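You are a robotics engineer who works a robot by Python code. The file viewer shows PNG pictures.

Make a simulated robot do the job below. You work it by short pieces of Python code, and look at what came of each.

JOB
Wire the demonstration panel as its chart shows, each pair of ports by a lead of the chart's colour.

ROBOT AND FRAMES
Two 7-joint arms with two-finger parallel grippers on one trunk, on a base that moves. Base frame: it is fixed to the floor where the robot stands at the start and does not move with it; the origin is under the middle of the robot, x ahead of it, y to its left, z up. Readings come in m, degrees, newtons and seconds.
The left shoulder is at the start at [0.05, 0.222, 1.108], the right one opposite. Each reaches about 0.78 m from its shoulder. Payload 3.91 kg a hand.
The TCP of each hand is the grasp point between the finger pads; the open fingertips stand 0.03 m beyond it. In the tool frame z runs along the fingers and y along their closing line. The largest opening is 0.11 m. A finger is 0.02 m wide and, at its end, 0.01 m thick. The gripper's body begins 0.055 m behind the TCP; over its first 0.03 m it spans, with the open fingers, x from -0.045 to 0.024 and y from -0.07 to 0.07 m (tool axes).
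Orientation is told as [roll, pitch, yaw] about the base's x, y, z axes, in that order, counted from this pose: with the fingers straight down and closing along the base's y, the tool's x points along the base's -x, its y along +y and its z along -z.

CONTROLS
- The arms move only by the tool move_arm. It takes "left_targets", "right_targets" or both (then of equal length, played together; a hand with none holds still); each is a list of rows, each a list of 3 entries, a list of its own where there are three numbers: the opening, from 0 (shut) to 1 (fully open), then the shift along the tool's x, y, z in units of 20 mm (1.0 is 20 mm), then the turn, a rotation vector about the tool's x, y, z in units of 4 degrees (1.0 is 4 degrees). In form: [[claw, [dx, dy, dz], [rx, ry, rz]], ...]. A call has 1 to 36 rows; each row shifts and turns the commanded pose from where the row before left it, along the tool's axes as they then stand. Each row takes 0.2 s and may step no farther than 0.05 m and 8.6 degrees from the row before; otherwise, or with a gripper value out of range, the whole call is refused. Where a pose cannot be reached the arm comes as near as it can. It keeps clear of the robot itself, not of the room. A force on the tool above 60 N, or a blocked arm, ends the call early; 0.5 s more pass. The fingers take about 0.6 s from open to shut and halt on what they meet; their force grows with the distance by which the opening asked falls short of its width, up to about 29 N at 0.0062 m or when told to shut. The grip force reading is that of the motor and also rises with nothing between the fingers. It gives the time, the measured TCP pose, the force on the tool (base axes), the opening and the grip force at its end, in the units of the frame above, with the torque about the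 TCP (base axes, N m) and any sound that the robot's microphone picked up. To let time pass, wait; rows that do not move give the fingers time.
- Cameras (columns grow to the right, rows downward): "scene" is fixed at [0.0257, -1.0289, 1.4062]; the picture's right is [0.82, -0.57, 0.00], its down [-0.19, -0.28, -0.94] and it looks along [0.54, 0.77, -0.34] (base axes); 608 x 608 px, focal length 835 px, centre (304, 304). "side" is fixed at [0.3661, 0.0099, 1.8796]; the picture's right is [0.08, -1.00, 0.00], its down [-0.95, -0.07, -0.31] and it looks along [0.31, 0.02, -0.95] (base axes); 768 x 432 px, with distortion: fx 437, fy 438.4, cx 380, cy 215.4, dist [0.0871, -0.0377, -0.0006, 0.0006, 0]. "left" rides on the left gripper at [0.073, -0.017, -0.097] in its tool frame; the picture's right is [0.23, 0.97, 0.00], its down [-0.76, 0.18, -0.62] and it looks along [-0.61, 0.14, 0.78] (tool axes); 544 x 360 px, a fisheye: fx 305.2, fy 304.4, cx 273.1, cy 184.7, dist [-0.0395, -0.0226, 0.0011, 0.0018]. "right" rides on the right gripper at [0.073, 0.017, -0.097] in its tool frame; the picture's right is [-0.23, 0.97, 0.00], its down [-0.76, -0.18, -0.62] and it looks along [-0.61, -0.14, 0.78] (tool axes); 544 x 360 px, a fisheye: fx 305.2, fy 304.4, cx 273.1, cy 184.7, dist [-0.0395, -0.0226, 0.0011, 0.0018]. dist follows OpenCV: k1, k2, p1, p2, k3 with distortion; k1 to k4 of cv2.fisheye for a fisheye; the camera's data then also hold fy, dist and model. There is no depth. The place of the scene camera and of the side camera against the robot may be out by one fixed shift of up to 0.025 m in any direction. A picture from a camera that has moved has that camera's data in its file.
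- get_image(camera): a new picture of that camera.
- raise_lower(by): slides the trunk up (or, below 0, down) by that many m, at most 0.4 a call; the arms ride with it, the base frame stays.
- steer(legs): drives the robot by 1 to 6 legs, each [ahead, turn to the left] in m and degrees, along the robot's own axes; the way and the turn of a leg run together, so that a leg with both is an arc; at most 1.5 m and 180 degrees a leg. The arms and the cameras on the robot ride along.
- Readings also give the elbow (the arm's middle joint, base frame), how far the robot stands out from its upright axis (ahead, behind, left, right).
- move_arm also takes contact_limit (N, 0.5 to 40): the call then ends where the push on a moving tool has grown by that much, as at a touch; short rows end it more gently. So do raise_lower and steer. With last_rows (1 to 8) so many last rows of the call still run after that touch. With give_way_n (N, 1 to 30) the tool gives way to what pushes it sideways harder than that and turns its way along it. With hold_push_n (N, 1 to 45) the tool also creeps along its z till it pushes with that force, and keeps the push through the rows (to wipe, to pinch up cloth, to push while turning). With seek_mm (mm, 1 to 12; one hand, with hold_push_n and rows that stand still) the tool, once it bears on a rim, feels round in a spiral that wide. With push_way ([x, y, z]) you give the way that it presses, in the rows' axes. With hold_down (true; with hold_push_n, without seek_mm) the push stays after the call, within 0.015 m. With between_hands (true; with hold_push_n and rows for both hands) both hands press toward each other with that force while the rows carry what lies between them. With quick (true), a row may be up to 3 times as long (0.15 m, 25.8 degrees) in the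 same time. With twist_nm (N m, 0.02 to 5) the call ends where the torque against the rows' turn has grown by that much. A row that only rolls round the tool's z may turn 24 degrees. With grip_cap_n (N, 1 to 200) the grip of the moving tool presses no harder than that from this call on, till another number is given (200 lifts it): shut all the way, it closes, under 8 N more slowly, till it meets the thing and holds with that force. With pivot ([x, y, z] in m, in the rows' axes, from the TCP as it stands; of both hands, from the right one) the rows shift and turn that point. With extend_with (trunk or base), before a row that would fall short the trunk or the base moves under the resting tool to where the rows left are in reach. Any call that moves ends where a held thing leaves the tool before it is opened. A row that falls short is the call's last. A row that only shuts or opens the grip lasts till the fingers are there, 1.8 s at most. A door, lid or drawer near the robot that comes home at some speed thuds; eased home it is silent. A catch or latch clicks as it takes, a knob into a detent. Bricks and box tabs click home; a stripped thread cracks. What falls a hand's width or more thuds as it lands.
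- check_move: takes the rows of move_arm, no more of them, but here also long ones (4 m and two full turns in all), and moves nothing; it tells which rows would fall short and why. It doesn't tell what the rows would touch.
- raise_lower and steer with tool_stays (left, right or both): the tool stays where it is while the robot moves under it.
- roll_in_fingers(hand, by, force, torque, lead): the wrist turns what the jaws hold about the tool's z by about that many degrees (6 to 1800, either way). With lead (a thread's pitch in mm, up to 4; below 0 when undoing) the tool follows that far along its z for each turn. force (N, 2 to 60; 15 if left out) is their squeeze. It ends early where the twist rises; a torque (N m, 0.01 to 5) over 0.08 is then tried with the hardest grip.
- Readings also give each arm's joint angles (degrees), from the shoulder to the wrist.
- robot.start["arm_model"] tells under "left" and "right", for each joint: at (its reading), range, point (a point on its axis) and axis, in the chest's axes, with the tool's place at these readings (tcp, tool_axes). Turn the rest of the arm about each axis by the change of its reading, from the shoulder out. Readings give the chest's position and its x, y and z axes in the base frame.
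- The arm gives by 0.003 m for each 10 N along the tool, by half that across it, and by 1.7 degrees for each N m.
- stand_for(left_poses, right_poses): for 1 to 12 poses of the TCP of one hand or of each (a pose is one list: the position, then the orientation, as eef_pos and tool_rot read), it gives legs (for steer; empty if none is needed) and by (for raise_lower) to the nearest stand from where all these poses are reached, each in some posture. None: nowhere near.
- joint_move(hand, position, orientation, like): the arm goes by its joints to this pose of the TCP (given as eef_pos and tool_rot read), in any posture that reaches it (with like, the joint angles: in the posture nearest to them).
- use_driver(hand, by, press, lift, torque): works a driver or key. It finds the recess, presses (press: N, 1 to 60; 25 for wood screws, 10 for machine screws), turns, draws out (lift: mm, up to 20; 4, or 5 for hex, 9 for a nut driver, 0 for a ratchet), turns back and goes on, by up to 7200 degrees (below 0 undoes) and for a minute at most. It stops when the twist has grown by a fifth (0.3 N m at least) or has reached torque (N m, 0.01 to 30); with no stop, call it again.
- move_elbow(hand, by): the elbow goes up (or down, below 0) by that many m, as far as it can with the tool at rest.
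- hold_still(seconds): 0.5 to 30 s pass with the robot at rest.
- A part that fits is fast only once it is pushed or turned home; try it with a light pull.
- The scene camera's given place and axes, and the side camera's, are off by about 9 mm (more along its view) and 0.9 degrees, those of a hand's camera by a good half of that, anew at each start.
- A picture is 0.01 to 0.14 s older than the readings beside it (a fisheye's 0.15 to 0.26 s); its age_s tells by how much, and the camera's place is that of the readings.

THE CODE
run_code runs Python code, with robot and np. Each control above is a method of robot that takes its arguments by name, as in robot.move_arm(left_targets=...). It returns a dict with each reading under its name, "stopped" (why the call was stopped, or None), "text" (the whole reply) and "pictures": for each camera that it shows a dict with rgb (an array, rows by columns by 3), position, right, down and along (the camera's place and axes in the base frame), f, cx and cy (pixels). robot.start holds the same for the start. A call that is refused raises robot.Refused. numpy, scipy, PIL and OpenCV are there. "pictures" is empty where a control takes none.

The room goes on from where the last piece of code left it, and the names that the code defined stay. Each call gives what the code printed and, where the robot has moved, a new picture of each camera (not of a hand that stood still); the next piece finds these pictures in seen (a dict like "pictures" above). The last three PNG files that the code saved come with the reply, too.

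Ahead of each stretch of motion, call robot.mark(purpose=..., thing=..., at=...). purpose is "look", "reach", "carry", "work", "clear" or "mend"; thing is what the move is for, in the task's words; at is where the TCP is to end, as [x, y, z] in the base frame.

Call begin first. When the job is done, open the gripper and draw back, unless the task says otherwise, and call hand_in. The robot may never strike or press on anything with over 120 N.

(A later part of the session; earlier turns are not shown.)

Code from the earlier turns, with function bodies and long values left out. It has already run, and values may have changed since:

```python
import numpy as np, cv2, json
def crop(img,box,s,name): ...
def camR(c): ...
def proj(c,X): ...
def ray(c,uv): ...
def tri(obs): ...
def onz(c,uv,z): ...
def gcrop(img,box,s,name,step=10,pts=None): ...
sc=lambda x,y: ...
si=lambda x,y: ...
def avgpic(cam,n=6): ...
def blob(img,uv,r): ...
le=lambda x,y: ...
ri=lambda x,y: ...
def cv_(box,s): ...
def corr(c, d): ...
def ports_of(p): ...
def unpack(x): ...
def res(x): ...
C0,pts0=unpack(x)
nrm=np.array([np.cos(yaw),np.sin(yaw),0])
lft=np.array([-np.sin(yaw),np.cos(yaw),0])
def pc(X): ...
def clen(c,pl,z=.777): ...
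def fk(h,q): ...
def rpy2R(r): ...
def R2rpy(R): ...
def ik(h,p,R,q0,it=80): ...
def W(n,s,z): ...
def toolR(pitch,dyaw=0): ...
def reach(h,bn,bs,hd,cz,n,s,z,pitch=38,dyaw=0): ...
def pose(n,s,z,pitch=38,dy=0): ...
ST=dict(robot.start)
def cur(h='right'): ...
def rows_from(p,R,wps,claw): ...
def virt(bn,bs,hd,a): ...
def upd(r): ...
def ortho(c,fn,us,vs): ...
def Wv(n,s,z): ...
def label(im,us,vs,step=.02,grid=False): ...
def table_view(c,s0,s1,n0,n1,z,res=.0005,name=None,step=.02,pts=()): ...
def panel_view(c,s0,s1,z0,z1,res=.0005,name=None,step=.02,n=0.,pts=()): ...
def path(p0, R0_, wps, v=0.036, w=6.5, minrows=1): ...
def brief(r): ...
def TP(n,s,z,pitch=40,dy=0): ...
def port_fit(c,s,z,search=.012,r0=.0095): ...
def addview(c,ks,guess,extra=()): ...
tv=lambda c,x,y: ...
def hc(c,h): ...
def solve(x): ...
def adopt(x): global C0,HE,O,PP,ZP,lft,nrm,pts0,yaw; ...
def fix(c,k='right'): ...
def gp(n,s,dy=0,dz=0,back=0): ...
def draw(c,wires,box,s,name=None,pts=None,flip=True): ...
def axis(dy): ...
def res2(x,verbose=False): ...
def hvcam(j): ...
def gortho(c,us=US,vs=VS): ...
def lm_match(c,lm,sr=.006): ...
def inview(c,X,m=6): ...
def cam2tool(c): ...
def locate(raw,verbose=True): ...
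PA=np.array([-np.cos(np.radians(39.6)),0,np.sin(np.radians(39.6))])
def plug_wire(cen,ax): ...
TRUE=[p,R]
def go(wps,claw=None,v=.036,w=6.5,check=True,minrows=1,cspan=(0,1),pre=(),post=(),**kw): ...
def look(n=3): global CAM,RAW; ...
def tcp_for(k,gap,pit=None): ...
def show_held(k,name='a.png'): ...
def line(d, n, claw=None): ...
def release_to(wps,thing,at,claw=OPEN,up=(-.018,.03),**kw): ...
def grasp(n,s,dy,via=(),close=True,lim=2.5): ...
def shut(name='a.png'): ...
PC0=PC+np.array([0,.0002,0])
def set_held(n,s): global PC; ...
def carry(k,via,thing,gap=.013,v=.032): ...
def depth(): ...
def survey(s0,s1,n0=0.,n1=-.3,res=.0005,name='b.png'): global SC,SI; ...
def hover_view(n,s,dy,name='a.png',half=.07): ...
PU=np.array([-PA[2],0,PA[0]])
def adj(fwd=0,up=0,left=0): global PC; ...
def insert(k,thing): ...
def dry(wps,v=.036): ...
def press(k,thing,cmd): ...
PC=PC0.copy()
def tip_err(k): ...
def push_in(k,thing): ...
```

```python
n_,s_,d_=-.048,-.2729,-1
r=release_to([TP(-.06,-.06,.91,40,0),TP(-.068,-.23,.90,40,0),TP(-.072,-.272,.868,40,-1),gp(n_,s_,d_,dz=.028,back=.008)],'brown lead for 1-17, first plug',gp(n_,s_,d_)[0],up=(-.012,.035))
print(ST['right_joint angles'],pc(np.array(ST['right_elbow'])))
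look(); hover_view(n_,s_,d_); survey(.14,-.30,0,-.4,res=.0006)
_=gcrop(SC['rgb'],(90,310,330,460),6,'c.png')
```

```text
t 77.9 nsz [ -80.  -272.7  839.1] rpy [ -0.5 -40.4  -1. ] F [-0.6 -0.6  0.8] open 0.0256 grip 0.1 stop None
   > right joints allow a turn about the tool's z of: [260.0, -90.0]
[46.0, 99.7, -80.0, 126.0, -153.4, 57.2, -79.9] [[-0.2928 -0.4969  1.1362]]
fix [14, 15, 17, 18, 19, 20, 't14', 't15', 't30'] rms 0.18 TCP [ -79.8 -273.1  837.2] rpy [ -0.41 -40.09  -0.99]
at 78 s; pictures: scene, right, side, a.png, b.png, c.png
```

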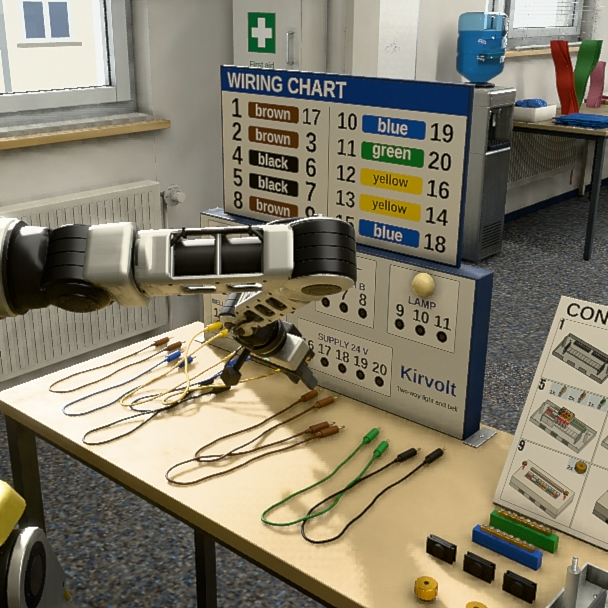

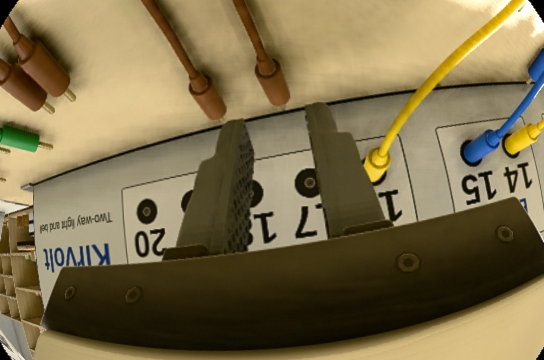

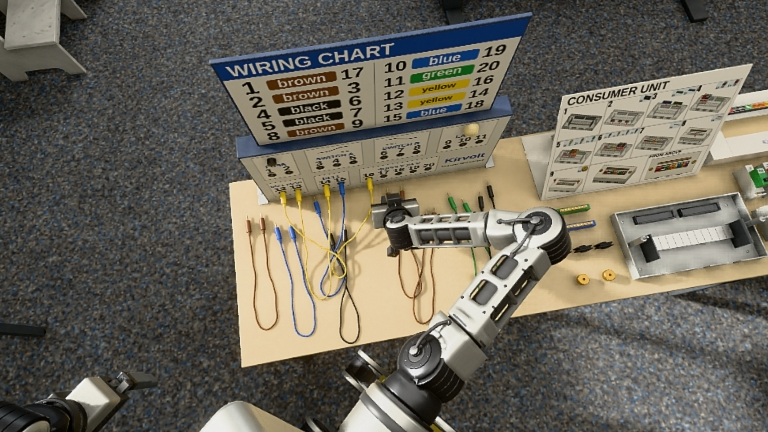

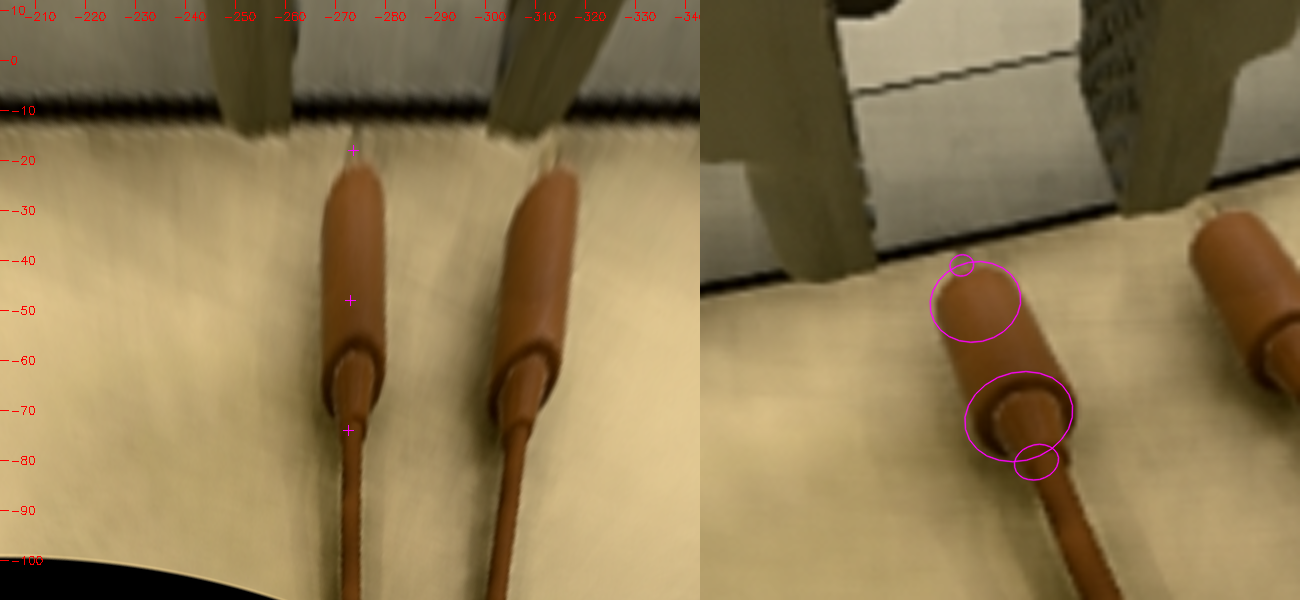

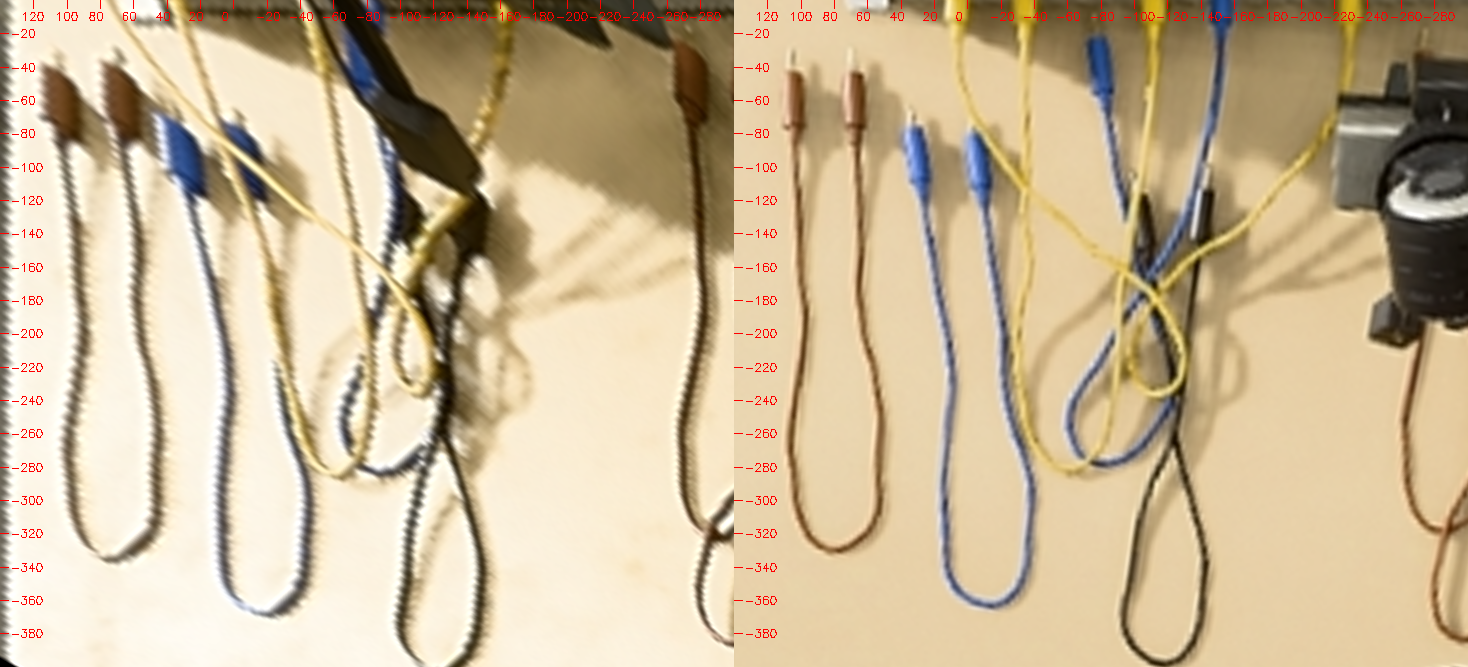

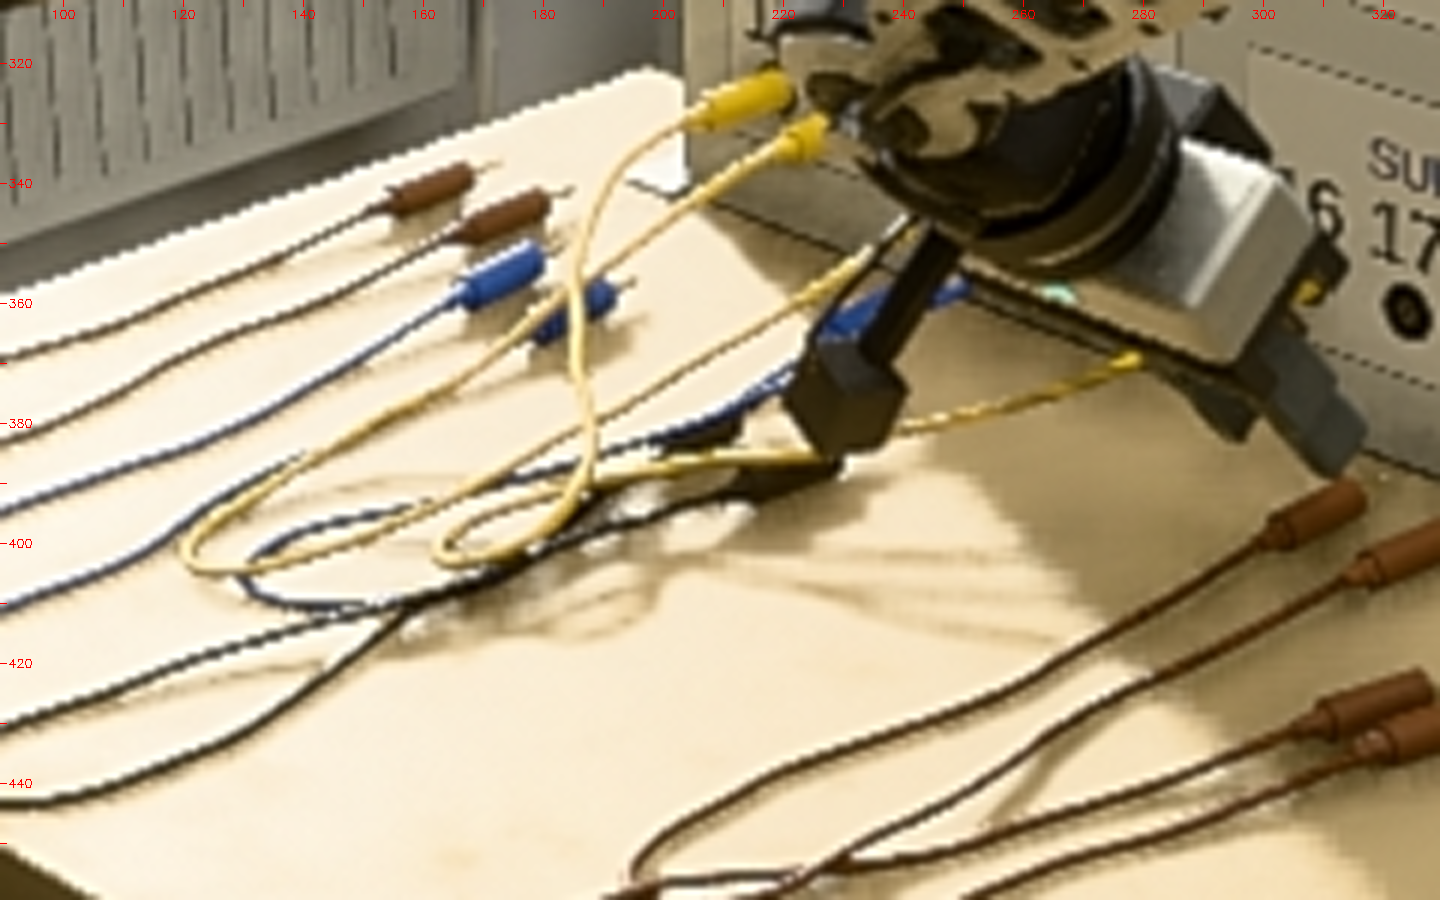

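```python
def carry(k,via,thing,gap=.005,v=.034):
    robot.mark(purpose='carry',thing=thing+' to port %d'%k,at=list(map(float,tcp_for(k,-.014)[0])))
    p,R=TRUE; pts=path(p,R,list(via)+[tcp_for(k,gap+.011)],v); pts+=[tcp_for(k,gap+.006),tcp_for(k,gap+.002),tcp_for(k,gap)]
    rows=rows_from(p,R,pts,0.); t=robot.check_move(right_targets=rows)['text']
    if 'every row' not in t: print(t); raise Exception('not in reach')
    r=upd(robot.move_arm(right_targets=rows)); brief(r); TRUE[:]=list(pts[-1]); look(); show_held(k)
    print(ST['right_joint angles'],pc(np.array(ST['right_elbow']))); return r
PC=PC0.copy()
n_,s_,d_=-.0475,-.2733,-1
if grasp(n_,s_,d_):
    set_held(n_,s_)
    r=carry(1,[TP(-.08,-.272,.89,39.6,0),TP(-.095,-.225,.985,39.6,0),TP(-.095,-.08,.995,39.6,0),TP(-.08,-.008,.968,39.6,0)],'brown lead',gap=.006)
```

```text
t 80.3 nsz [ -64.4 -273.2  810. ] rpy [ -0.5 -40.4  -1. ] F [-0.1  0.   0.3] open 0.0255 grip 0.0 stop stopped in row 9 (right hand): the force on the tool changed by as much as was asked; the commanded pose now lies on the row's line, as far along as the tool got
   > right joints allow a turn about the tool's z of: [250.0, -90.0]
   > stopped in row 9 (right hand): the force on the tool changed by as much as was asked; the commanded pose now lies on the row's line, as far along as the tool got
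fix [14, 17, 20] rms 0.05 TCP [ -65.8 -273.4  806.8] rpy [ -0.37 -40.25  -1.12]
t 80.8 nsz [ -64.4 -273.2  810. ] rpy [ -0.5 -40.4  -1. ] F [-0.4 -0.   0.1] open 0.012 grip 29.4 stop None
   > right joints allow a turn about the tool's z of: [250.0, -90.0]
fix [14, 19, 20] rms 0.06 TCP [ -65.8 -273.3  806.8] rpy [ -0.39 -40.24  -1.09]
plug ahead by -0.1 mm
t 84.7 nsz [-52.9  -0.5 967.9] rpy [  0.3 -39.8   0.2] F [-0.4 -0.6  0. ] open 0.0116 grip 29.2 stop None
   > right joints allow a turn about the tool's z of: [290.0, -80.0]
fix [2, 3, 4, 5, 6, 7, 13, 14, 15, 16, 17, 18, 't3', 't4', 't5', 't6', 't12', 't14', 't15', 't16', 't17', 't26'] rms 0.14 TCP [-54.   -0.7 965.6] rpy [  0.32 -39.53   0.12]
tip n -6.1, off s -0.3 z 1.2
[74.8, 49.0, -69.7, 102.7, -138.2, 99.3, -95.0] [[-0.1829 -0.2853  1.0652]]
at 85 s; pictures: scene, right, side, a.png
```

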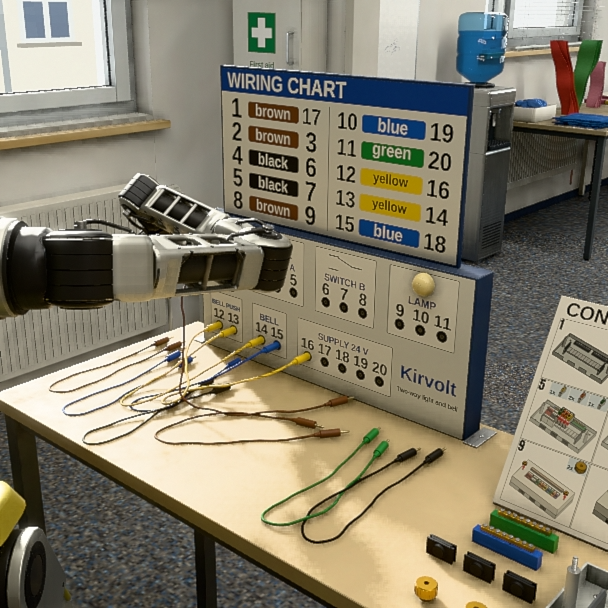

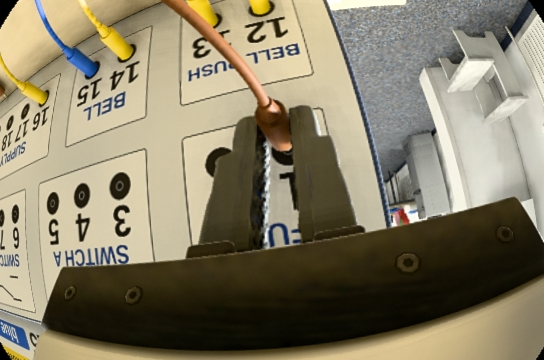

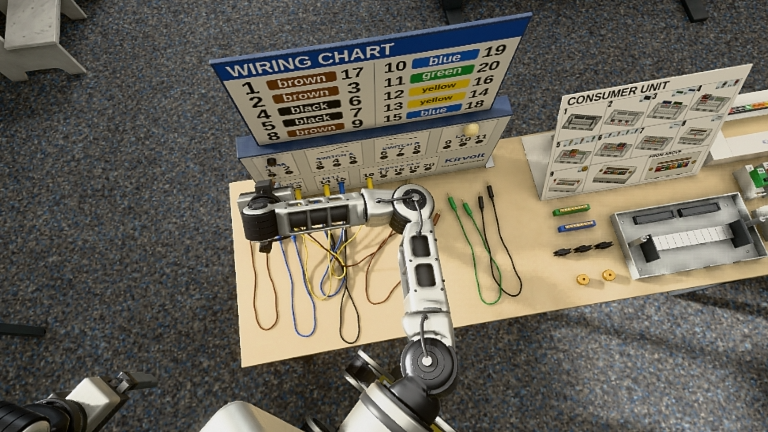

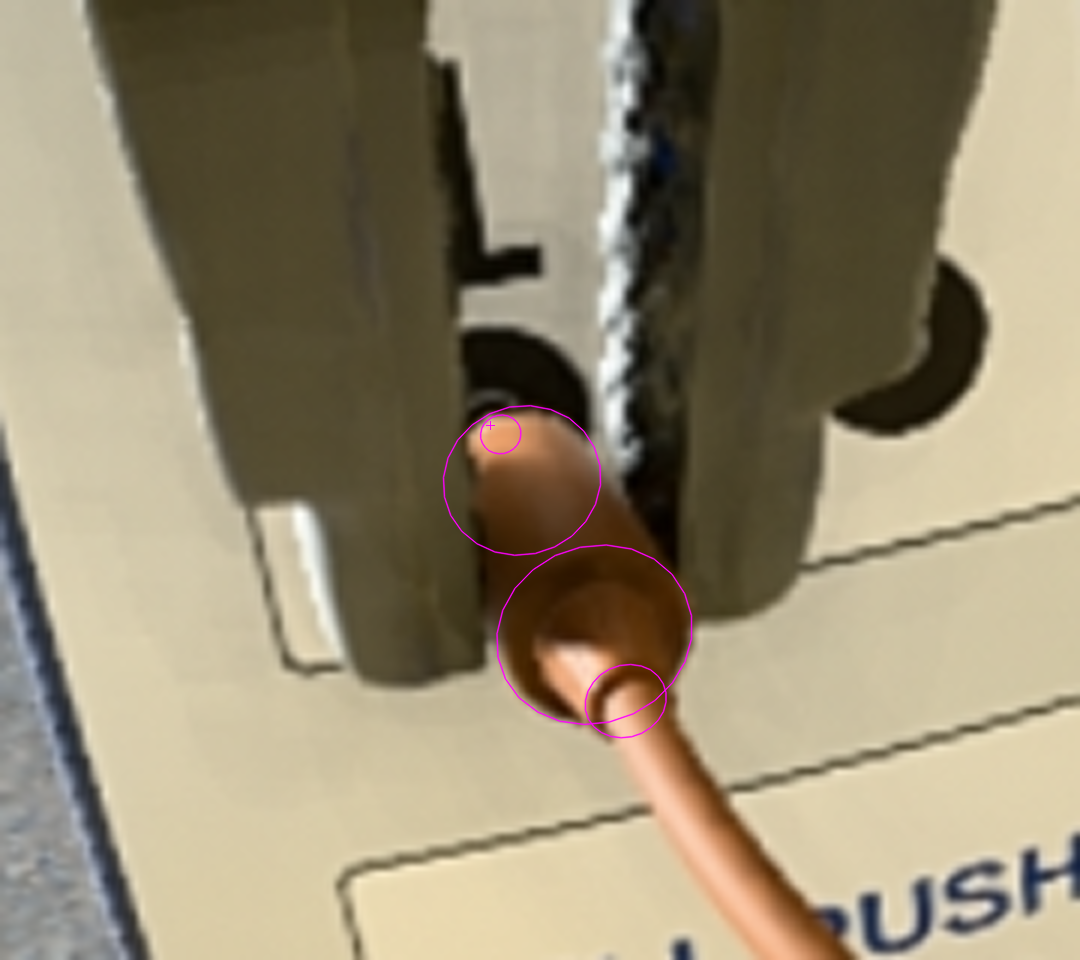

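```python
adj(0,-.6)
ok=push_in(1,'brown lead')
survey(-.14,-.48,0.0,-.38,res=.0005)
```

```text
t 86.1 nsz [-39.   -0.7 968.3] rpy [  0.  -39.2   0.2] F [-5.5 -2.1 -2.2] open 0.0116 grip 29.5 stop None
   > right joints allow a turn about the tool's z of: [290.0, -80.0]
fix [2, 3, 4, 5, 6, 13, 14, 15, 16, 17, 18, 't3', 't4', 't5', 't12', 't14', 't15', 't16', 't17', 't26'] rms 0.14 TCP [-39.9  -0.5 965.4] rpy [  0.12 -39.13   0.2 ]
depth 7.9
t 87.7 nsz [-32.7   1.  967.1] rpy [  0.4 -39.7   0.2] F [ 3.5  1.  -2.5] open 0.0116 grip 28.9 stop None
   > right joints allow a turn about the tool's z of: [290.0, -80.0]
   > heard: snap
fix [2, 3, 4, 5, 6, 14, 15, 16, 17, 't3', 't4', 't5', 't14', 't15', 't16', 't26'] rms 0.09 TCP [-33.7  -0.2 965. ] rpy [  0.36 -39.66   0.17]
tip n 14.4, off s 0.3 z 0.1
SEATED pull 3.5 N
at 88 s; pictures: scene, right, side, a.png, b.png
```

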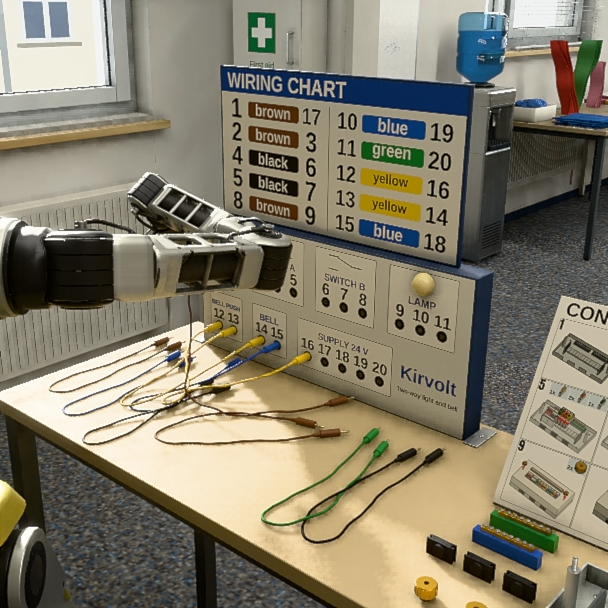

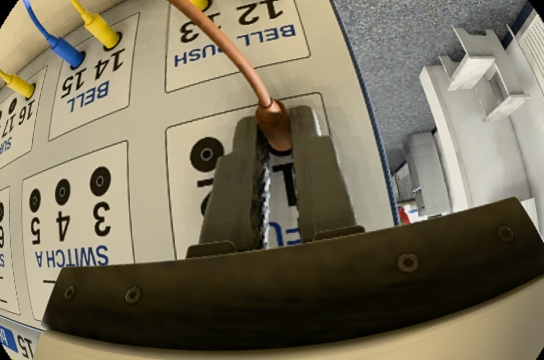

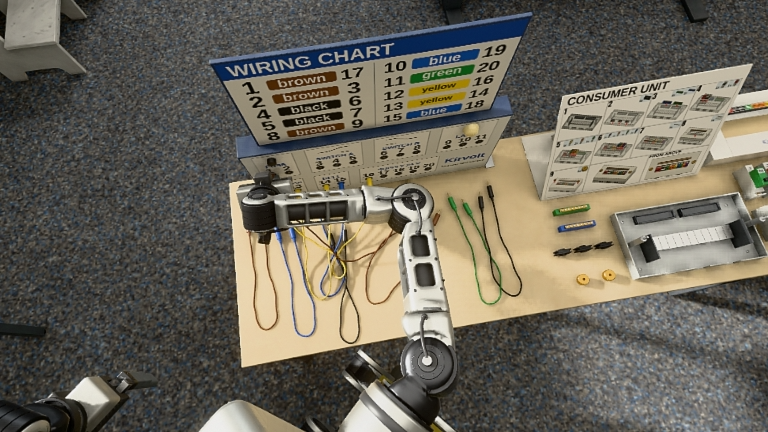

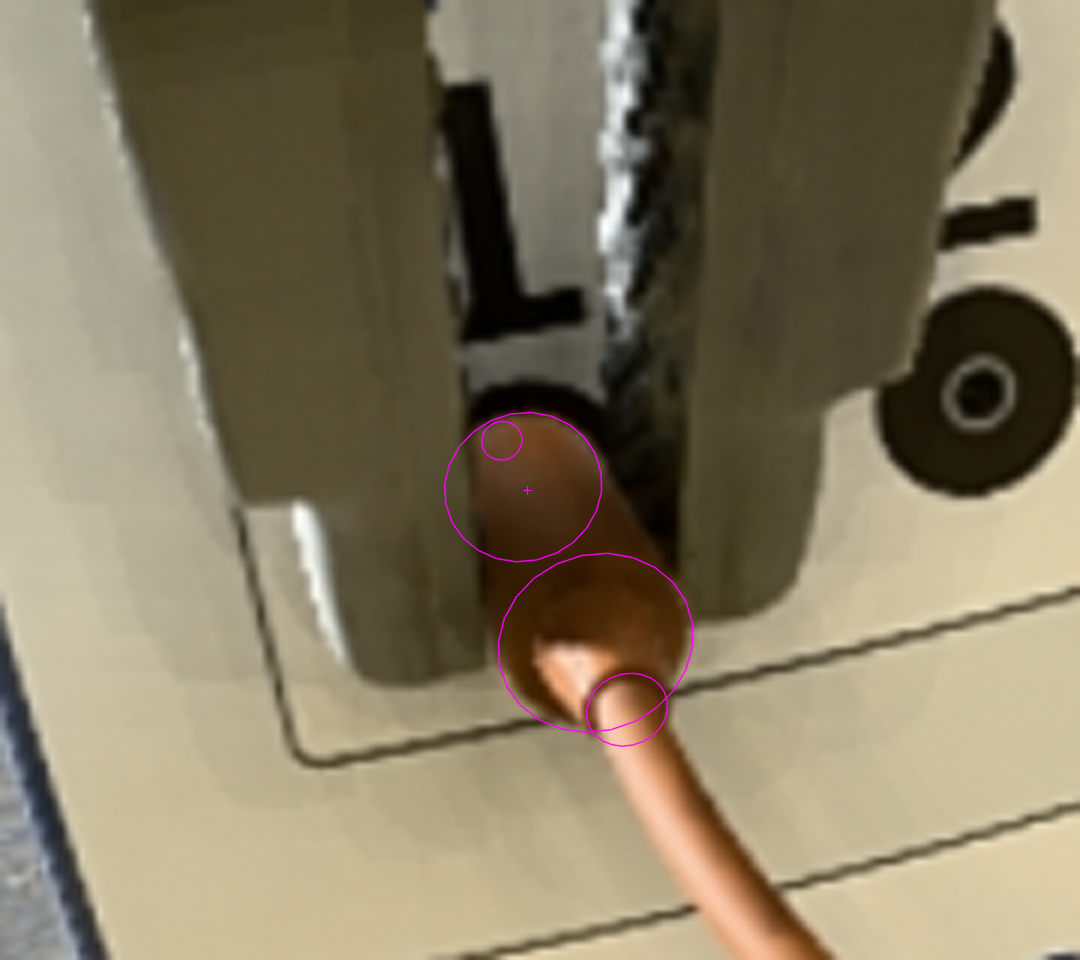

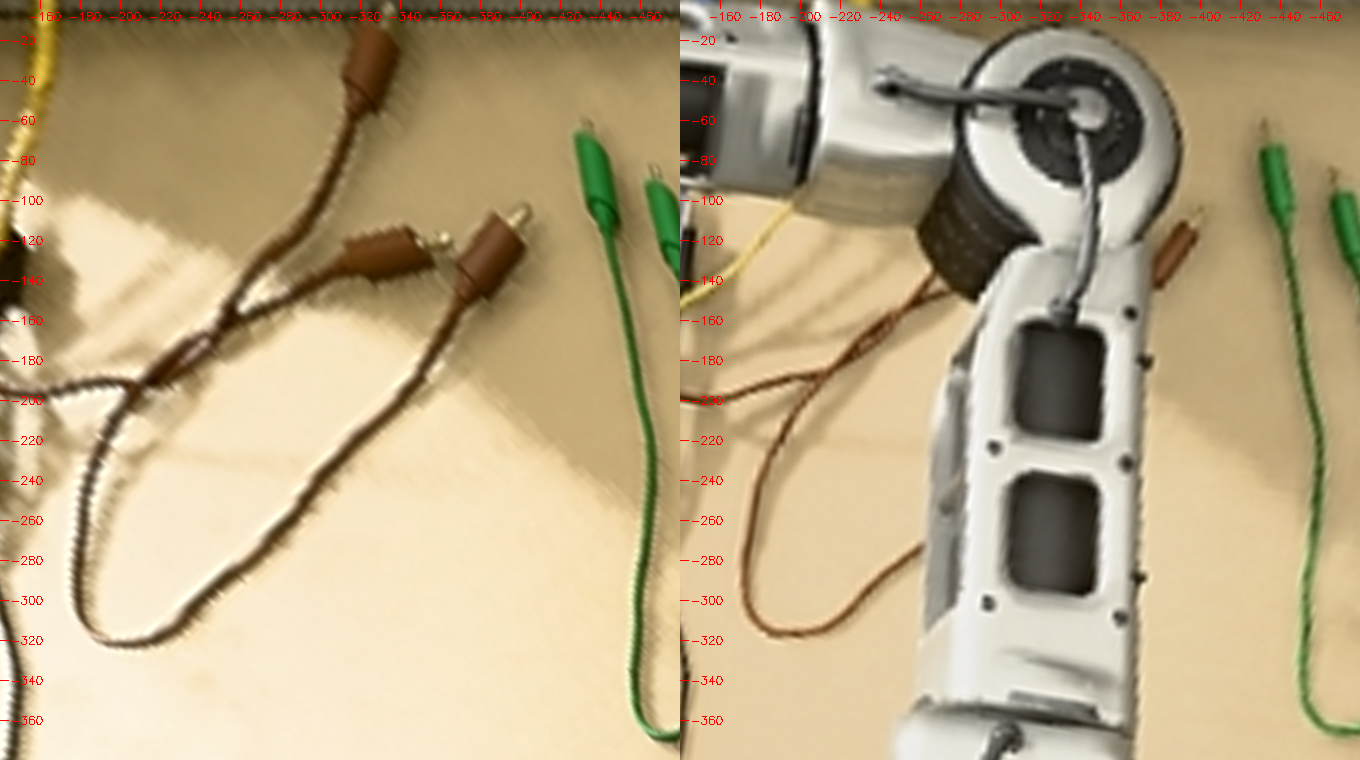

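```python
def set_held(n,s,z=None):
    global PC,PA,PU
    p,R=TRUE; a=R[:,2].copy(); a[2]=0; a/=np.linalg.norm(a)
    PA=R.T@a; PA[1]=0; PA/=np.linalg.norm(PA); PU=np.array([-PA[2],0,PA[0]])
    f=np.clip((W(n,s,ZP)-p)@a,.013,.024); pit=np.degrees(np.arctan2(PA[2],-PA[0]))
    up=-(.03*np.cos(np.radians(pit))+.0095*np.sin(np.radians(pit)))+.0052
    PC=f*PA+up*PU+np.array([0,-.0001,0]); print('held: fwd %.1f up %.1f pitch %.2f'%(f*1e3,up*1e3,pit))
print(PC@PU,PC0@PU)
n_,s_,d_=-.036,-.324,-22
r=release_to([TP(-.062,-.08,1.0,40,0),TP(-.07,-.25,.935,40,-14),gp(n_,s_,d_,dz=.028,back=.01)],'brown lead for 1-17, second plug',gp(n_,s_,d_)[0],up=(-.02,.032))
look(); hover_view(n_,s_,d_); survey(.14,-.30,0,-.4,res=.0006)
```

```text
-0.0241504050155175 -0.0235504050155175
t 92.1 nsz [ -65.4 -313.3  837.3] rpy [ -0.5 -40.  -22. ] F [-0.3 -0.1  0.4] open 0.0259 grip 0.1 stop None
   > right joints allow a turn about the tool's z of: [240.0, -100.0]
fix [16, 17, 19] rms 0.05 TCP [ -65.9 -314.   835.5] rpy [ -0.29 -39.96 -22.01]
at 92 s; pictures: scene, right, side, a.png, b.png
```

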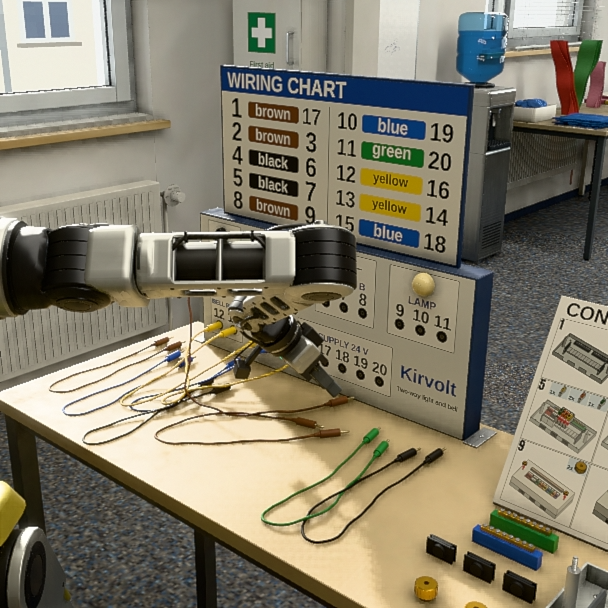

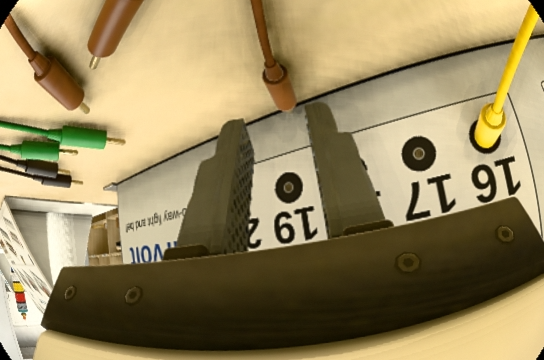

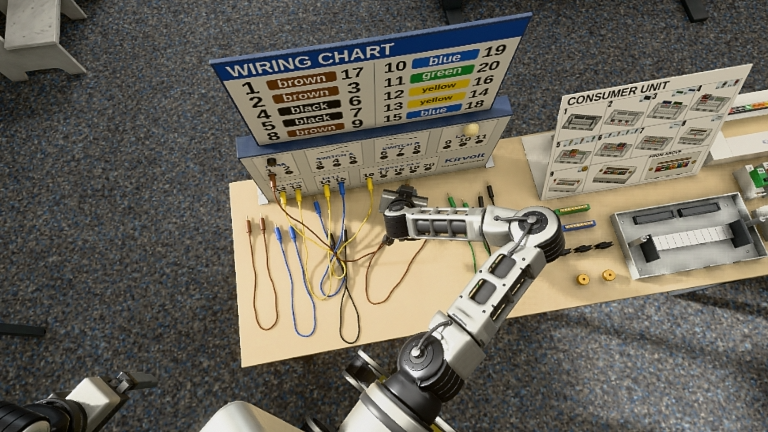

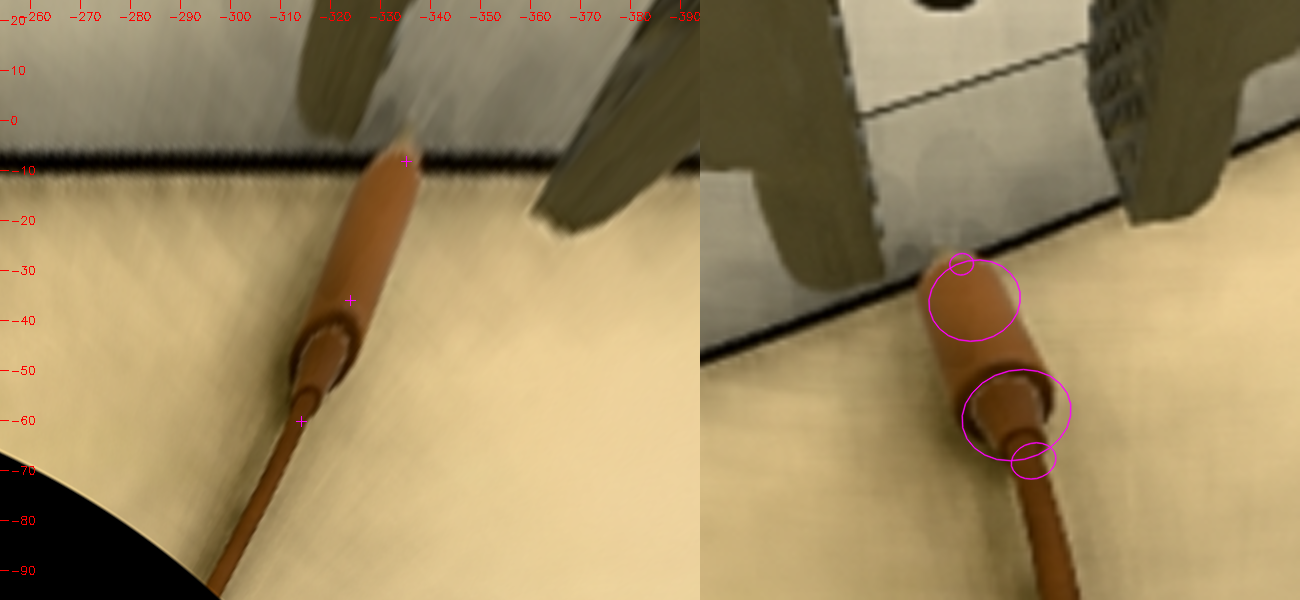

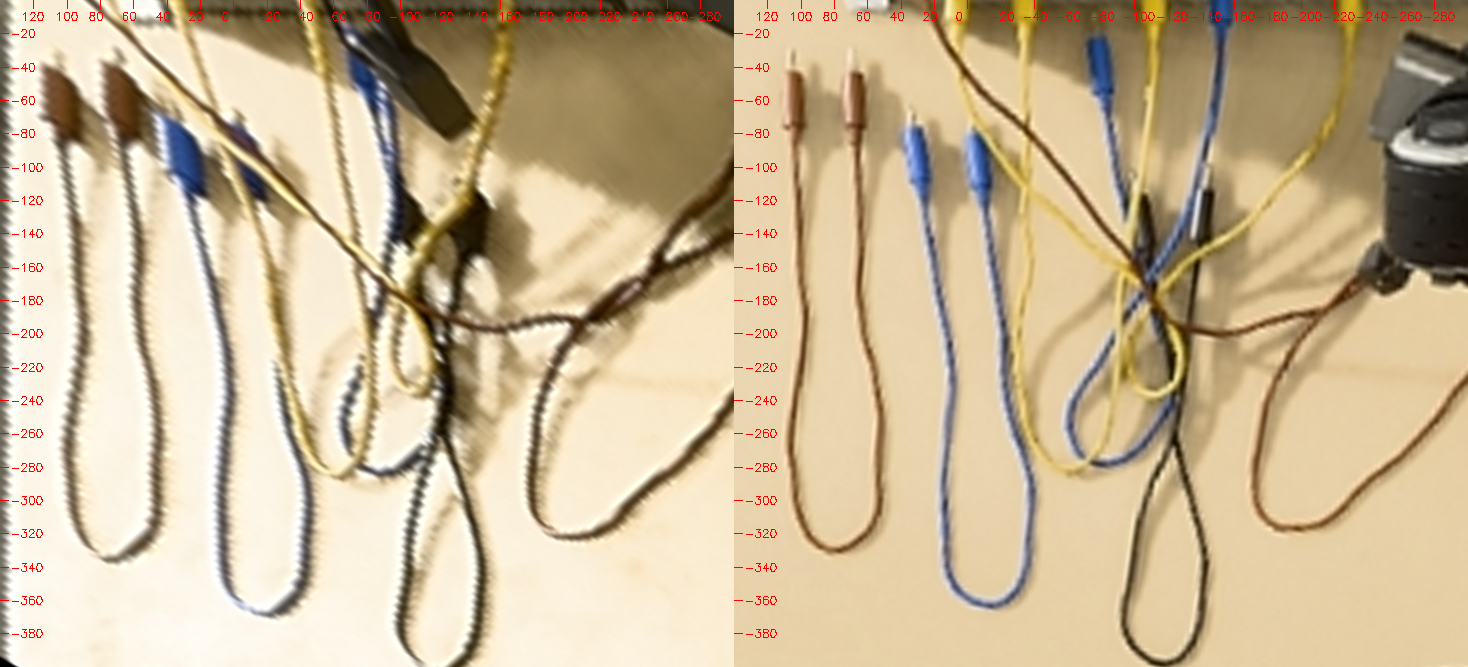

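```python
n_,s_,d_=-.0335,-.324,-20.5
if grasp(n_,s_,d_):
    set_held(n_,s_)
    r=carry(17,[TP(-.062,-.305,.835,40,-14),TP(-.069,-.275,.853,40,-3)],'brown lead',gap=.006,v=.026)
```

```text
t 94.6 nsz [ -51.4 -315.6  810.1] rpy [ -0.2 -40.3 -20.6] F [-0.3 -0.2  1. ] open 0.0258 grip 0.1 stop stopped in row 9 (right hand): the force on the tool changed by as much as was asked; the commanded pose now lies on the row's line, as far along as the tool got
   > right joints allow a turn about the tool's z of: [240.0, -100.0]
   > stopped in row 9 (right hand): the force on the tool changed by as much as was asked; the commanded pose now lies on the row's line, as far along as the tool got
fix [17, 19] rms 0.02 TCP [ -50.8 -316.3  806.6] rpy [ -0.28 -39.96 -20.6 ]
t 95.1 nsz [ -51.4 -315.5  810.1] rpy [ -0.1 -40.1 -20.6] F [-0.1 -0.4 -0.9] open 0.0117 grip 29.0 stop None
   > right joints allow a turn about the tool's z of: [240.0, -100.0]
fix [17, 19] rms 0.12 TCP [ -50.7 -316.3  806.7] rpy [ -0.42 -39.99 -20.49]
held: fwd 18.9 up -23.9 pitch 39.99
t 97.2 nsz [ -54.3 -267.9  855.8] rpy [  0.3 -39.9  -0. ] F [-0.5  0.4 -0.7] open 0.0117 grip 29.1 stop None
   > right joints allow a turn about the tool's z of: [260.0, -90.0]
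fix [14, 15, 16, 18, 19, 20, 't14', 't15', 't19', 't20', 't29', 't30'] rms 0.13 TCP [ -54.4 -268.1  854. ] rpy [  0.39 -39.85  -0.04]
tip n -5.6, off s -0.9 z 1.1
[49.8, 99.4, -78.0, 122.2, -146.2, 55.2, -88.4] [[-0.2981 -0.4958  1.1347]]
at 97 s; pictures: scene, right, side, a.png
```

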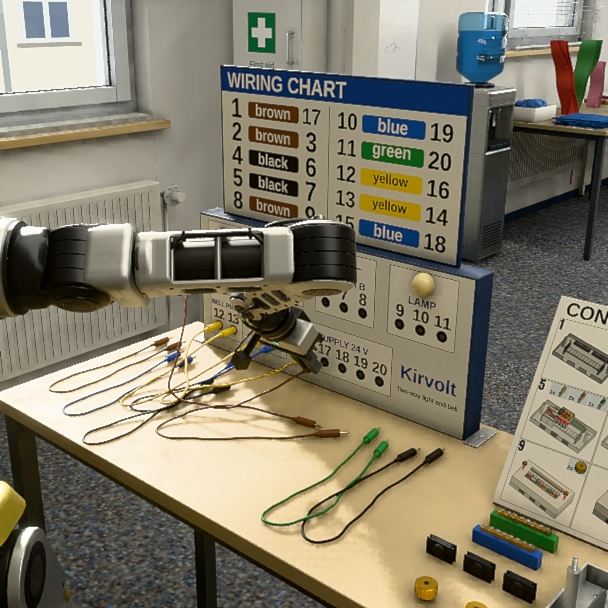

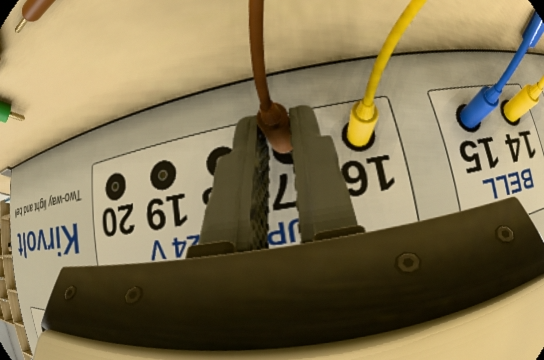

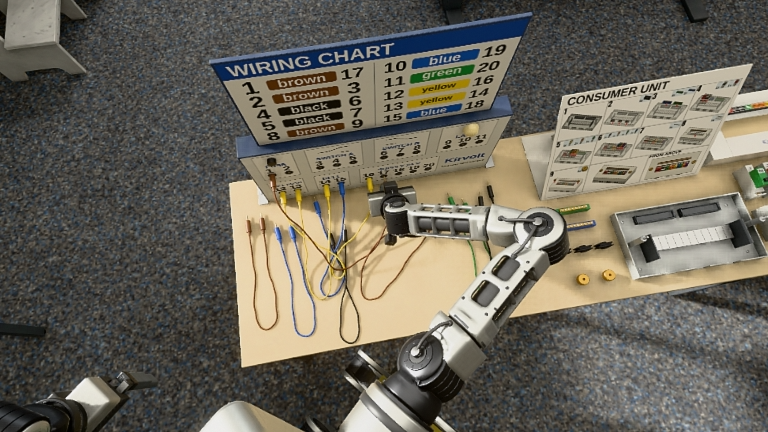

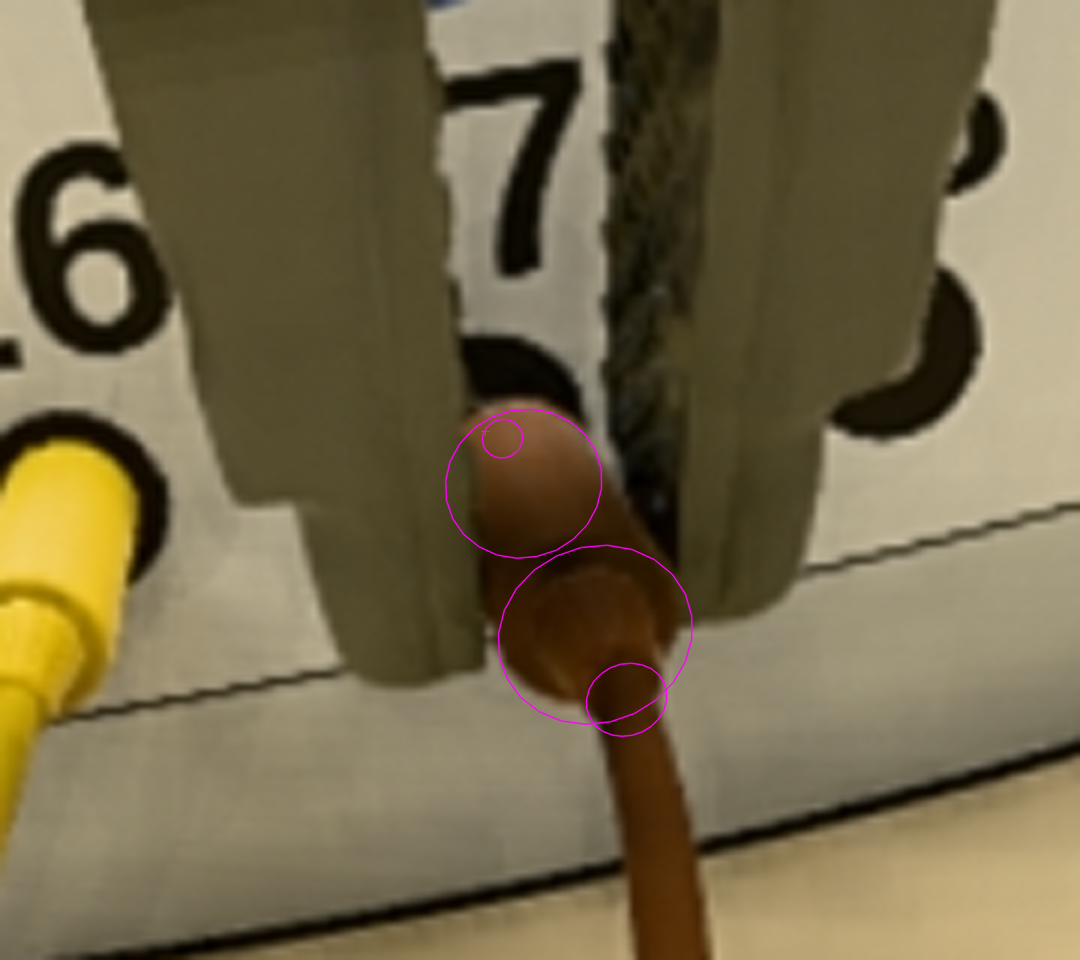

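```python
adj(3.2,0); show_held(17,'c.png')
ok=push_in(17,'brown lead')
survey(.14,-.30,0,-.4,res=.0006)
```

```text
tip n -2.4, off s -0.9 z 1.1
t 98.6 nsz [ -41.9 -266.5  856.1] rpy [  0.2 -39.9  -0.1] F [-3.  -0.8  0.8] open 0.0117 grip 29.1 stop None
   > right joints allow a turn about the tool's z of: [260.0, -80.0]
fix [14, 15, 16, 18, 19, 20, 't15', 't19', 't20', 't29', 't30'] rms 0.14 TCP [ -44.5 -267.1  852.9] rpy [  0.27 -39.58  -0.14]
depth 7.4
t 100.0 nsz [ -36.1 -266.3  854.2] rpy [  0.3 -40.2  -0. ] F [ 7.   0.9 -1.1] open 0.0117 grip 28.5 stop None
   > right joints allow a turn about the tool's z of: [260.0, -80.0]
   > heard: snap
fix [14, 15, 16, 18, 19, 20, 't15', 't19', 't20', 't29', 't30'] rms 0.15 TCP [ -36.6 -267.2  852.5] rpy [  0.37 -39.99  -0.09]
tip n 15.5, off s -0.1 z -0.3
SEATED pull 7.0 N
at 100 s; pictures: scene, right, side, c.png, a.png, b.png
```

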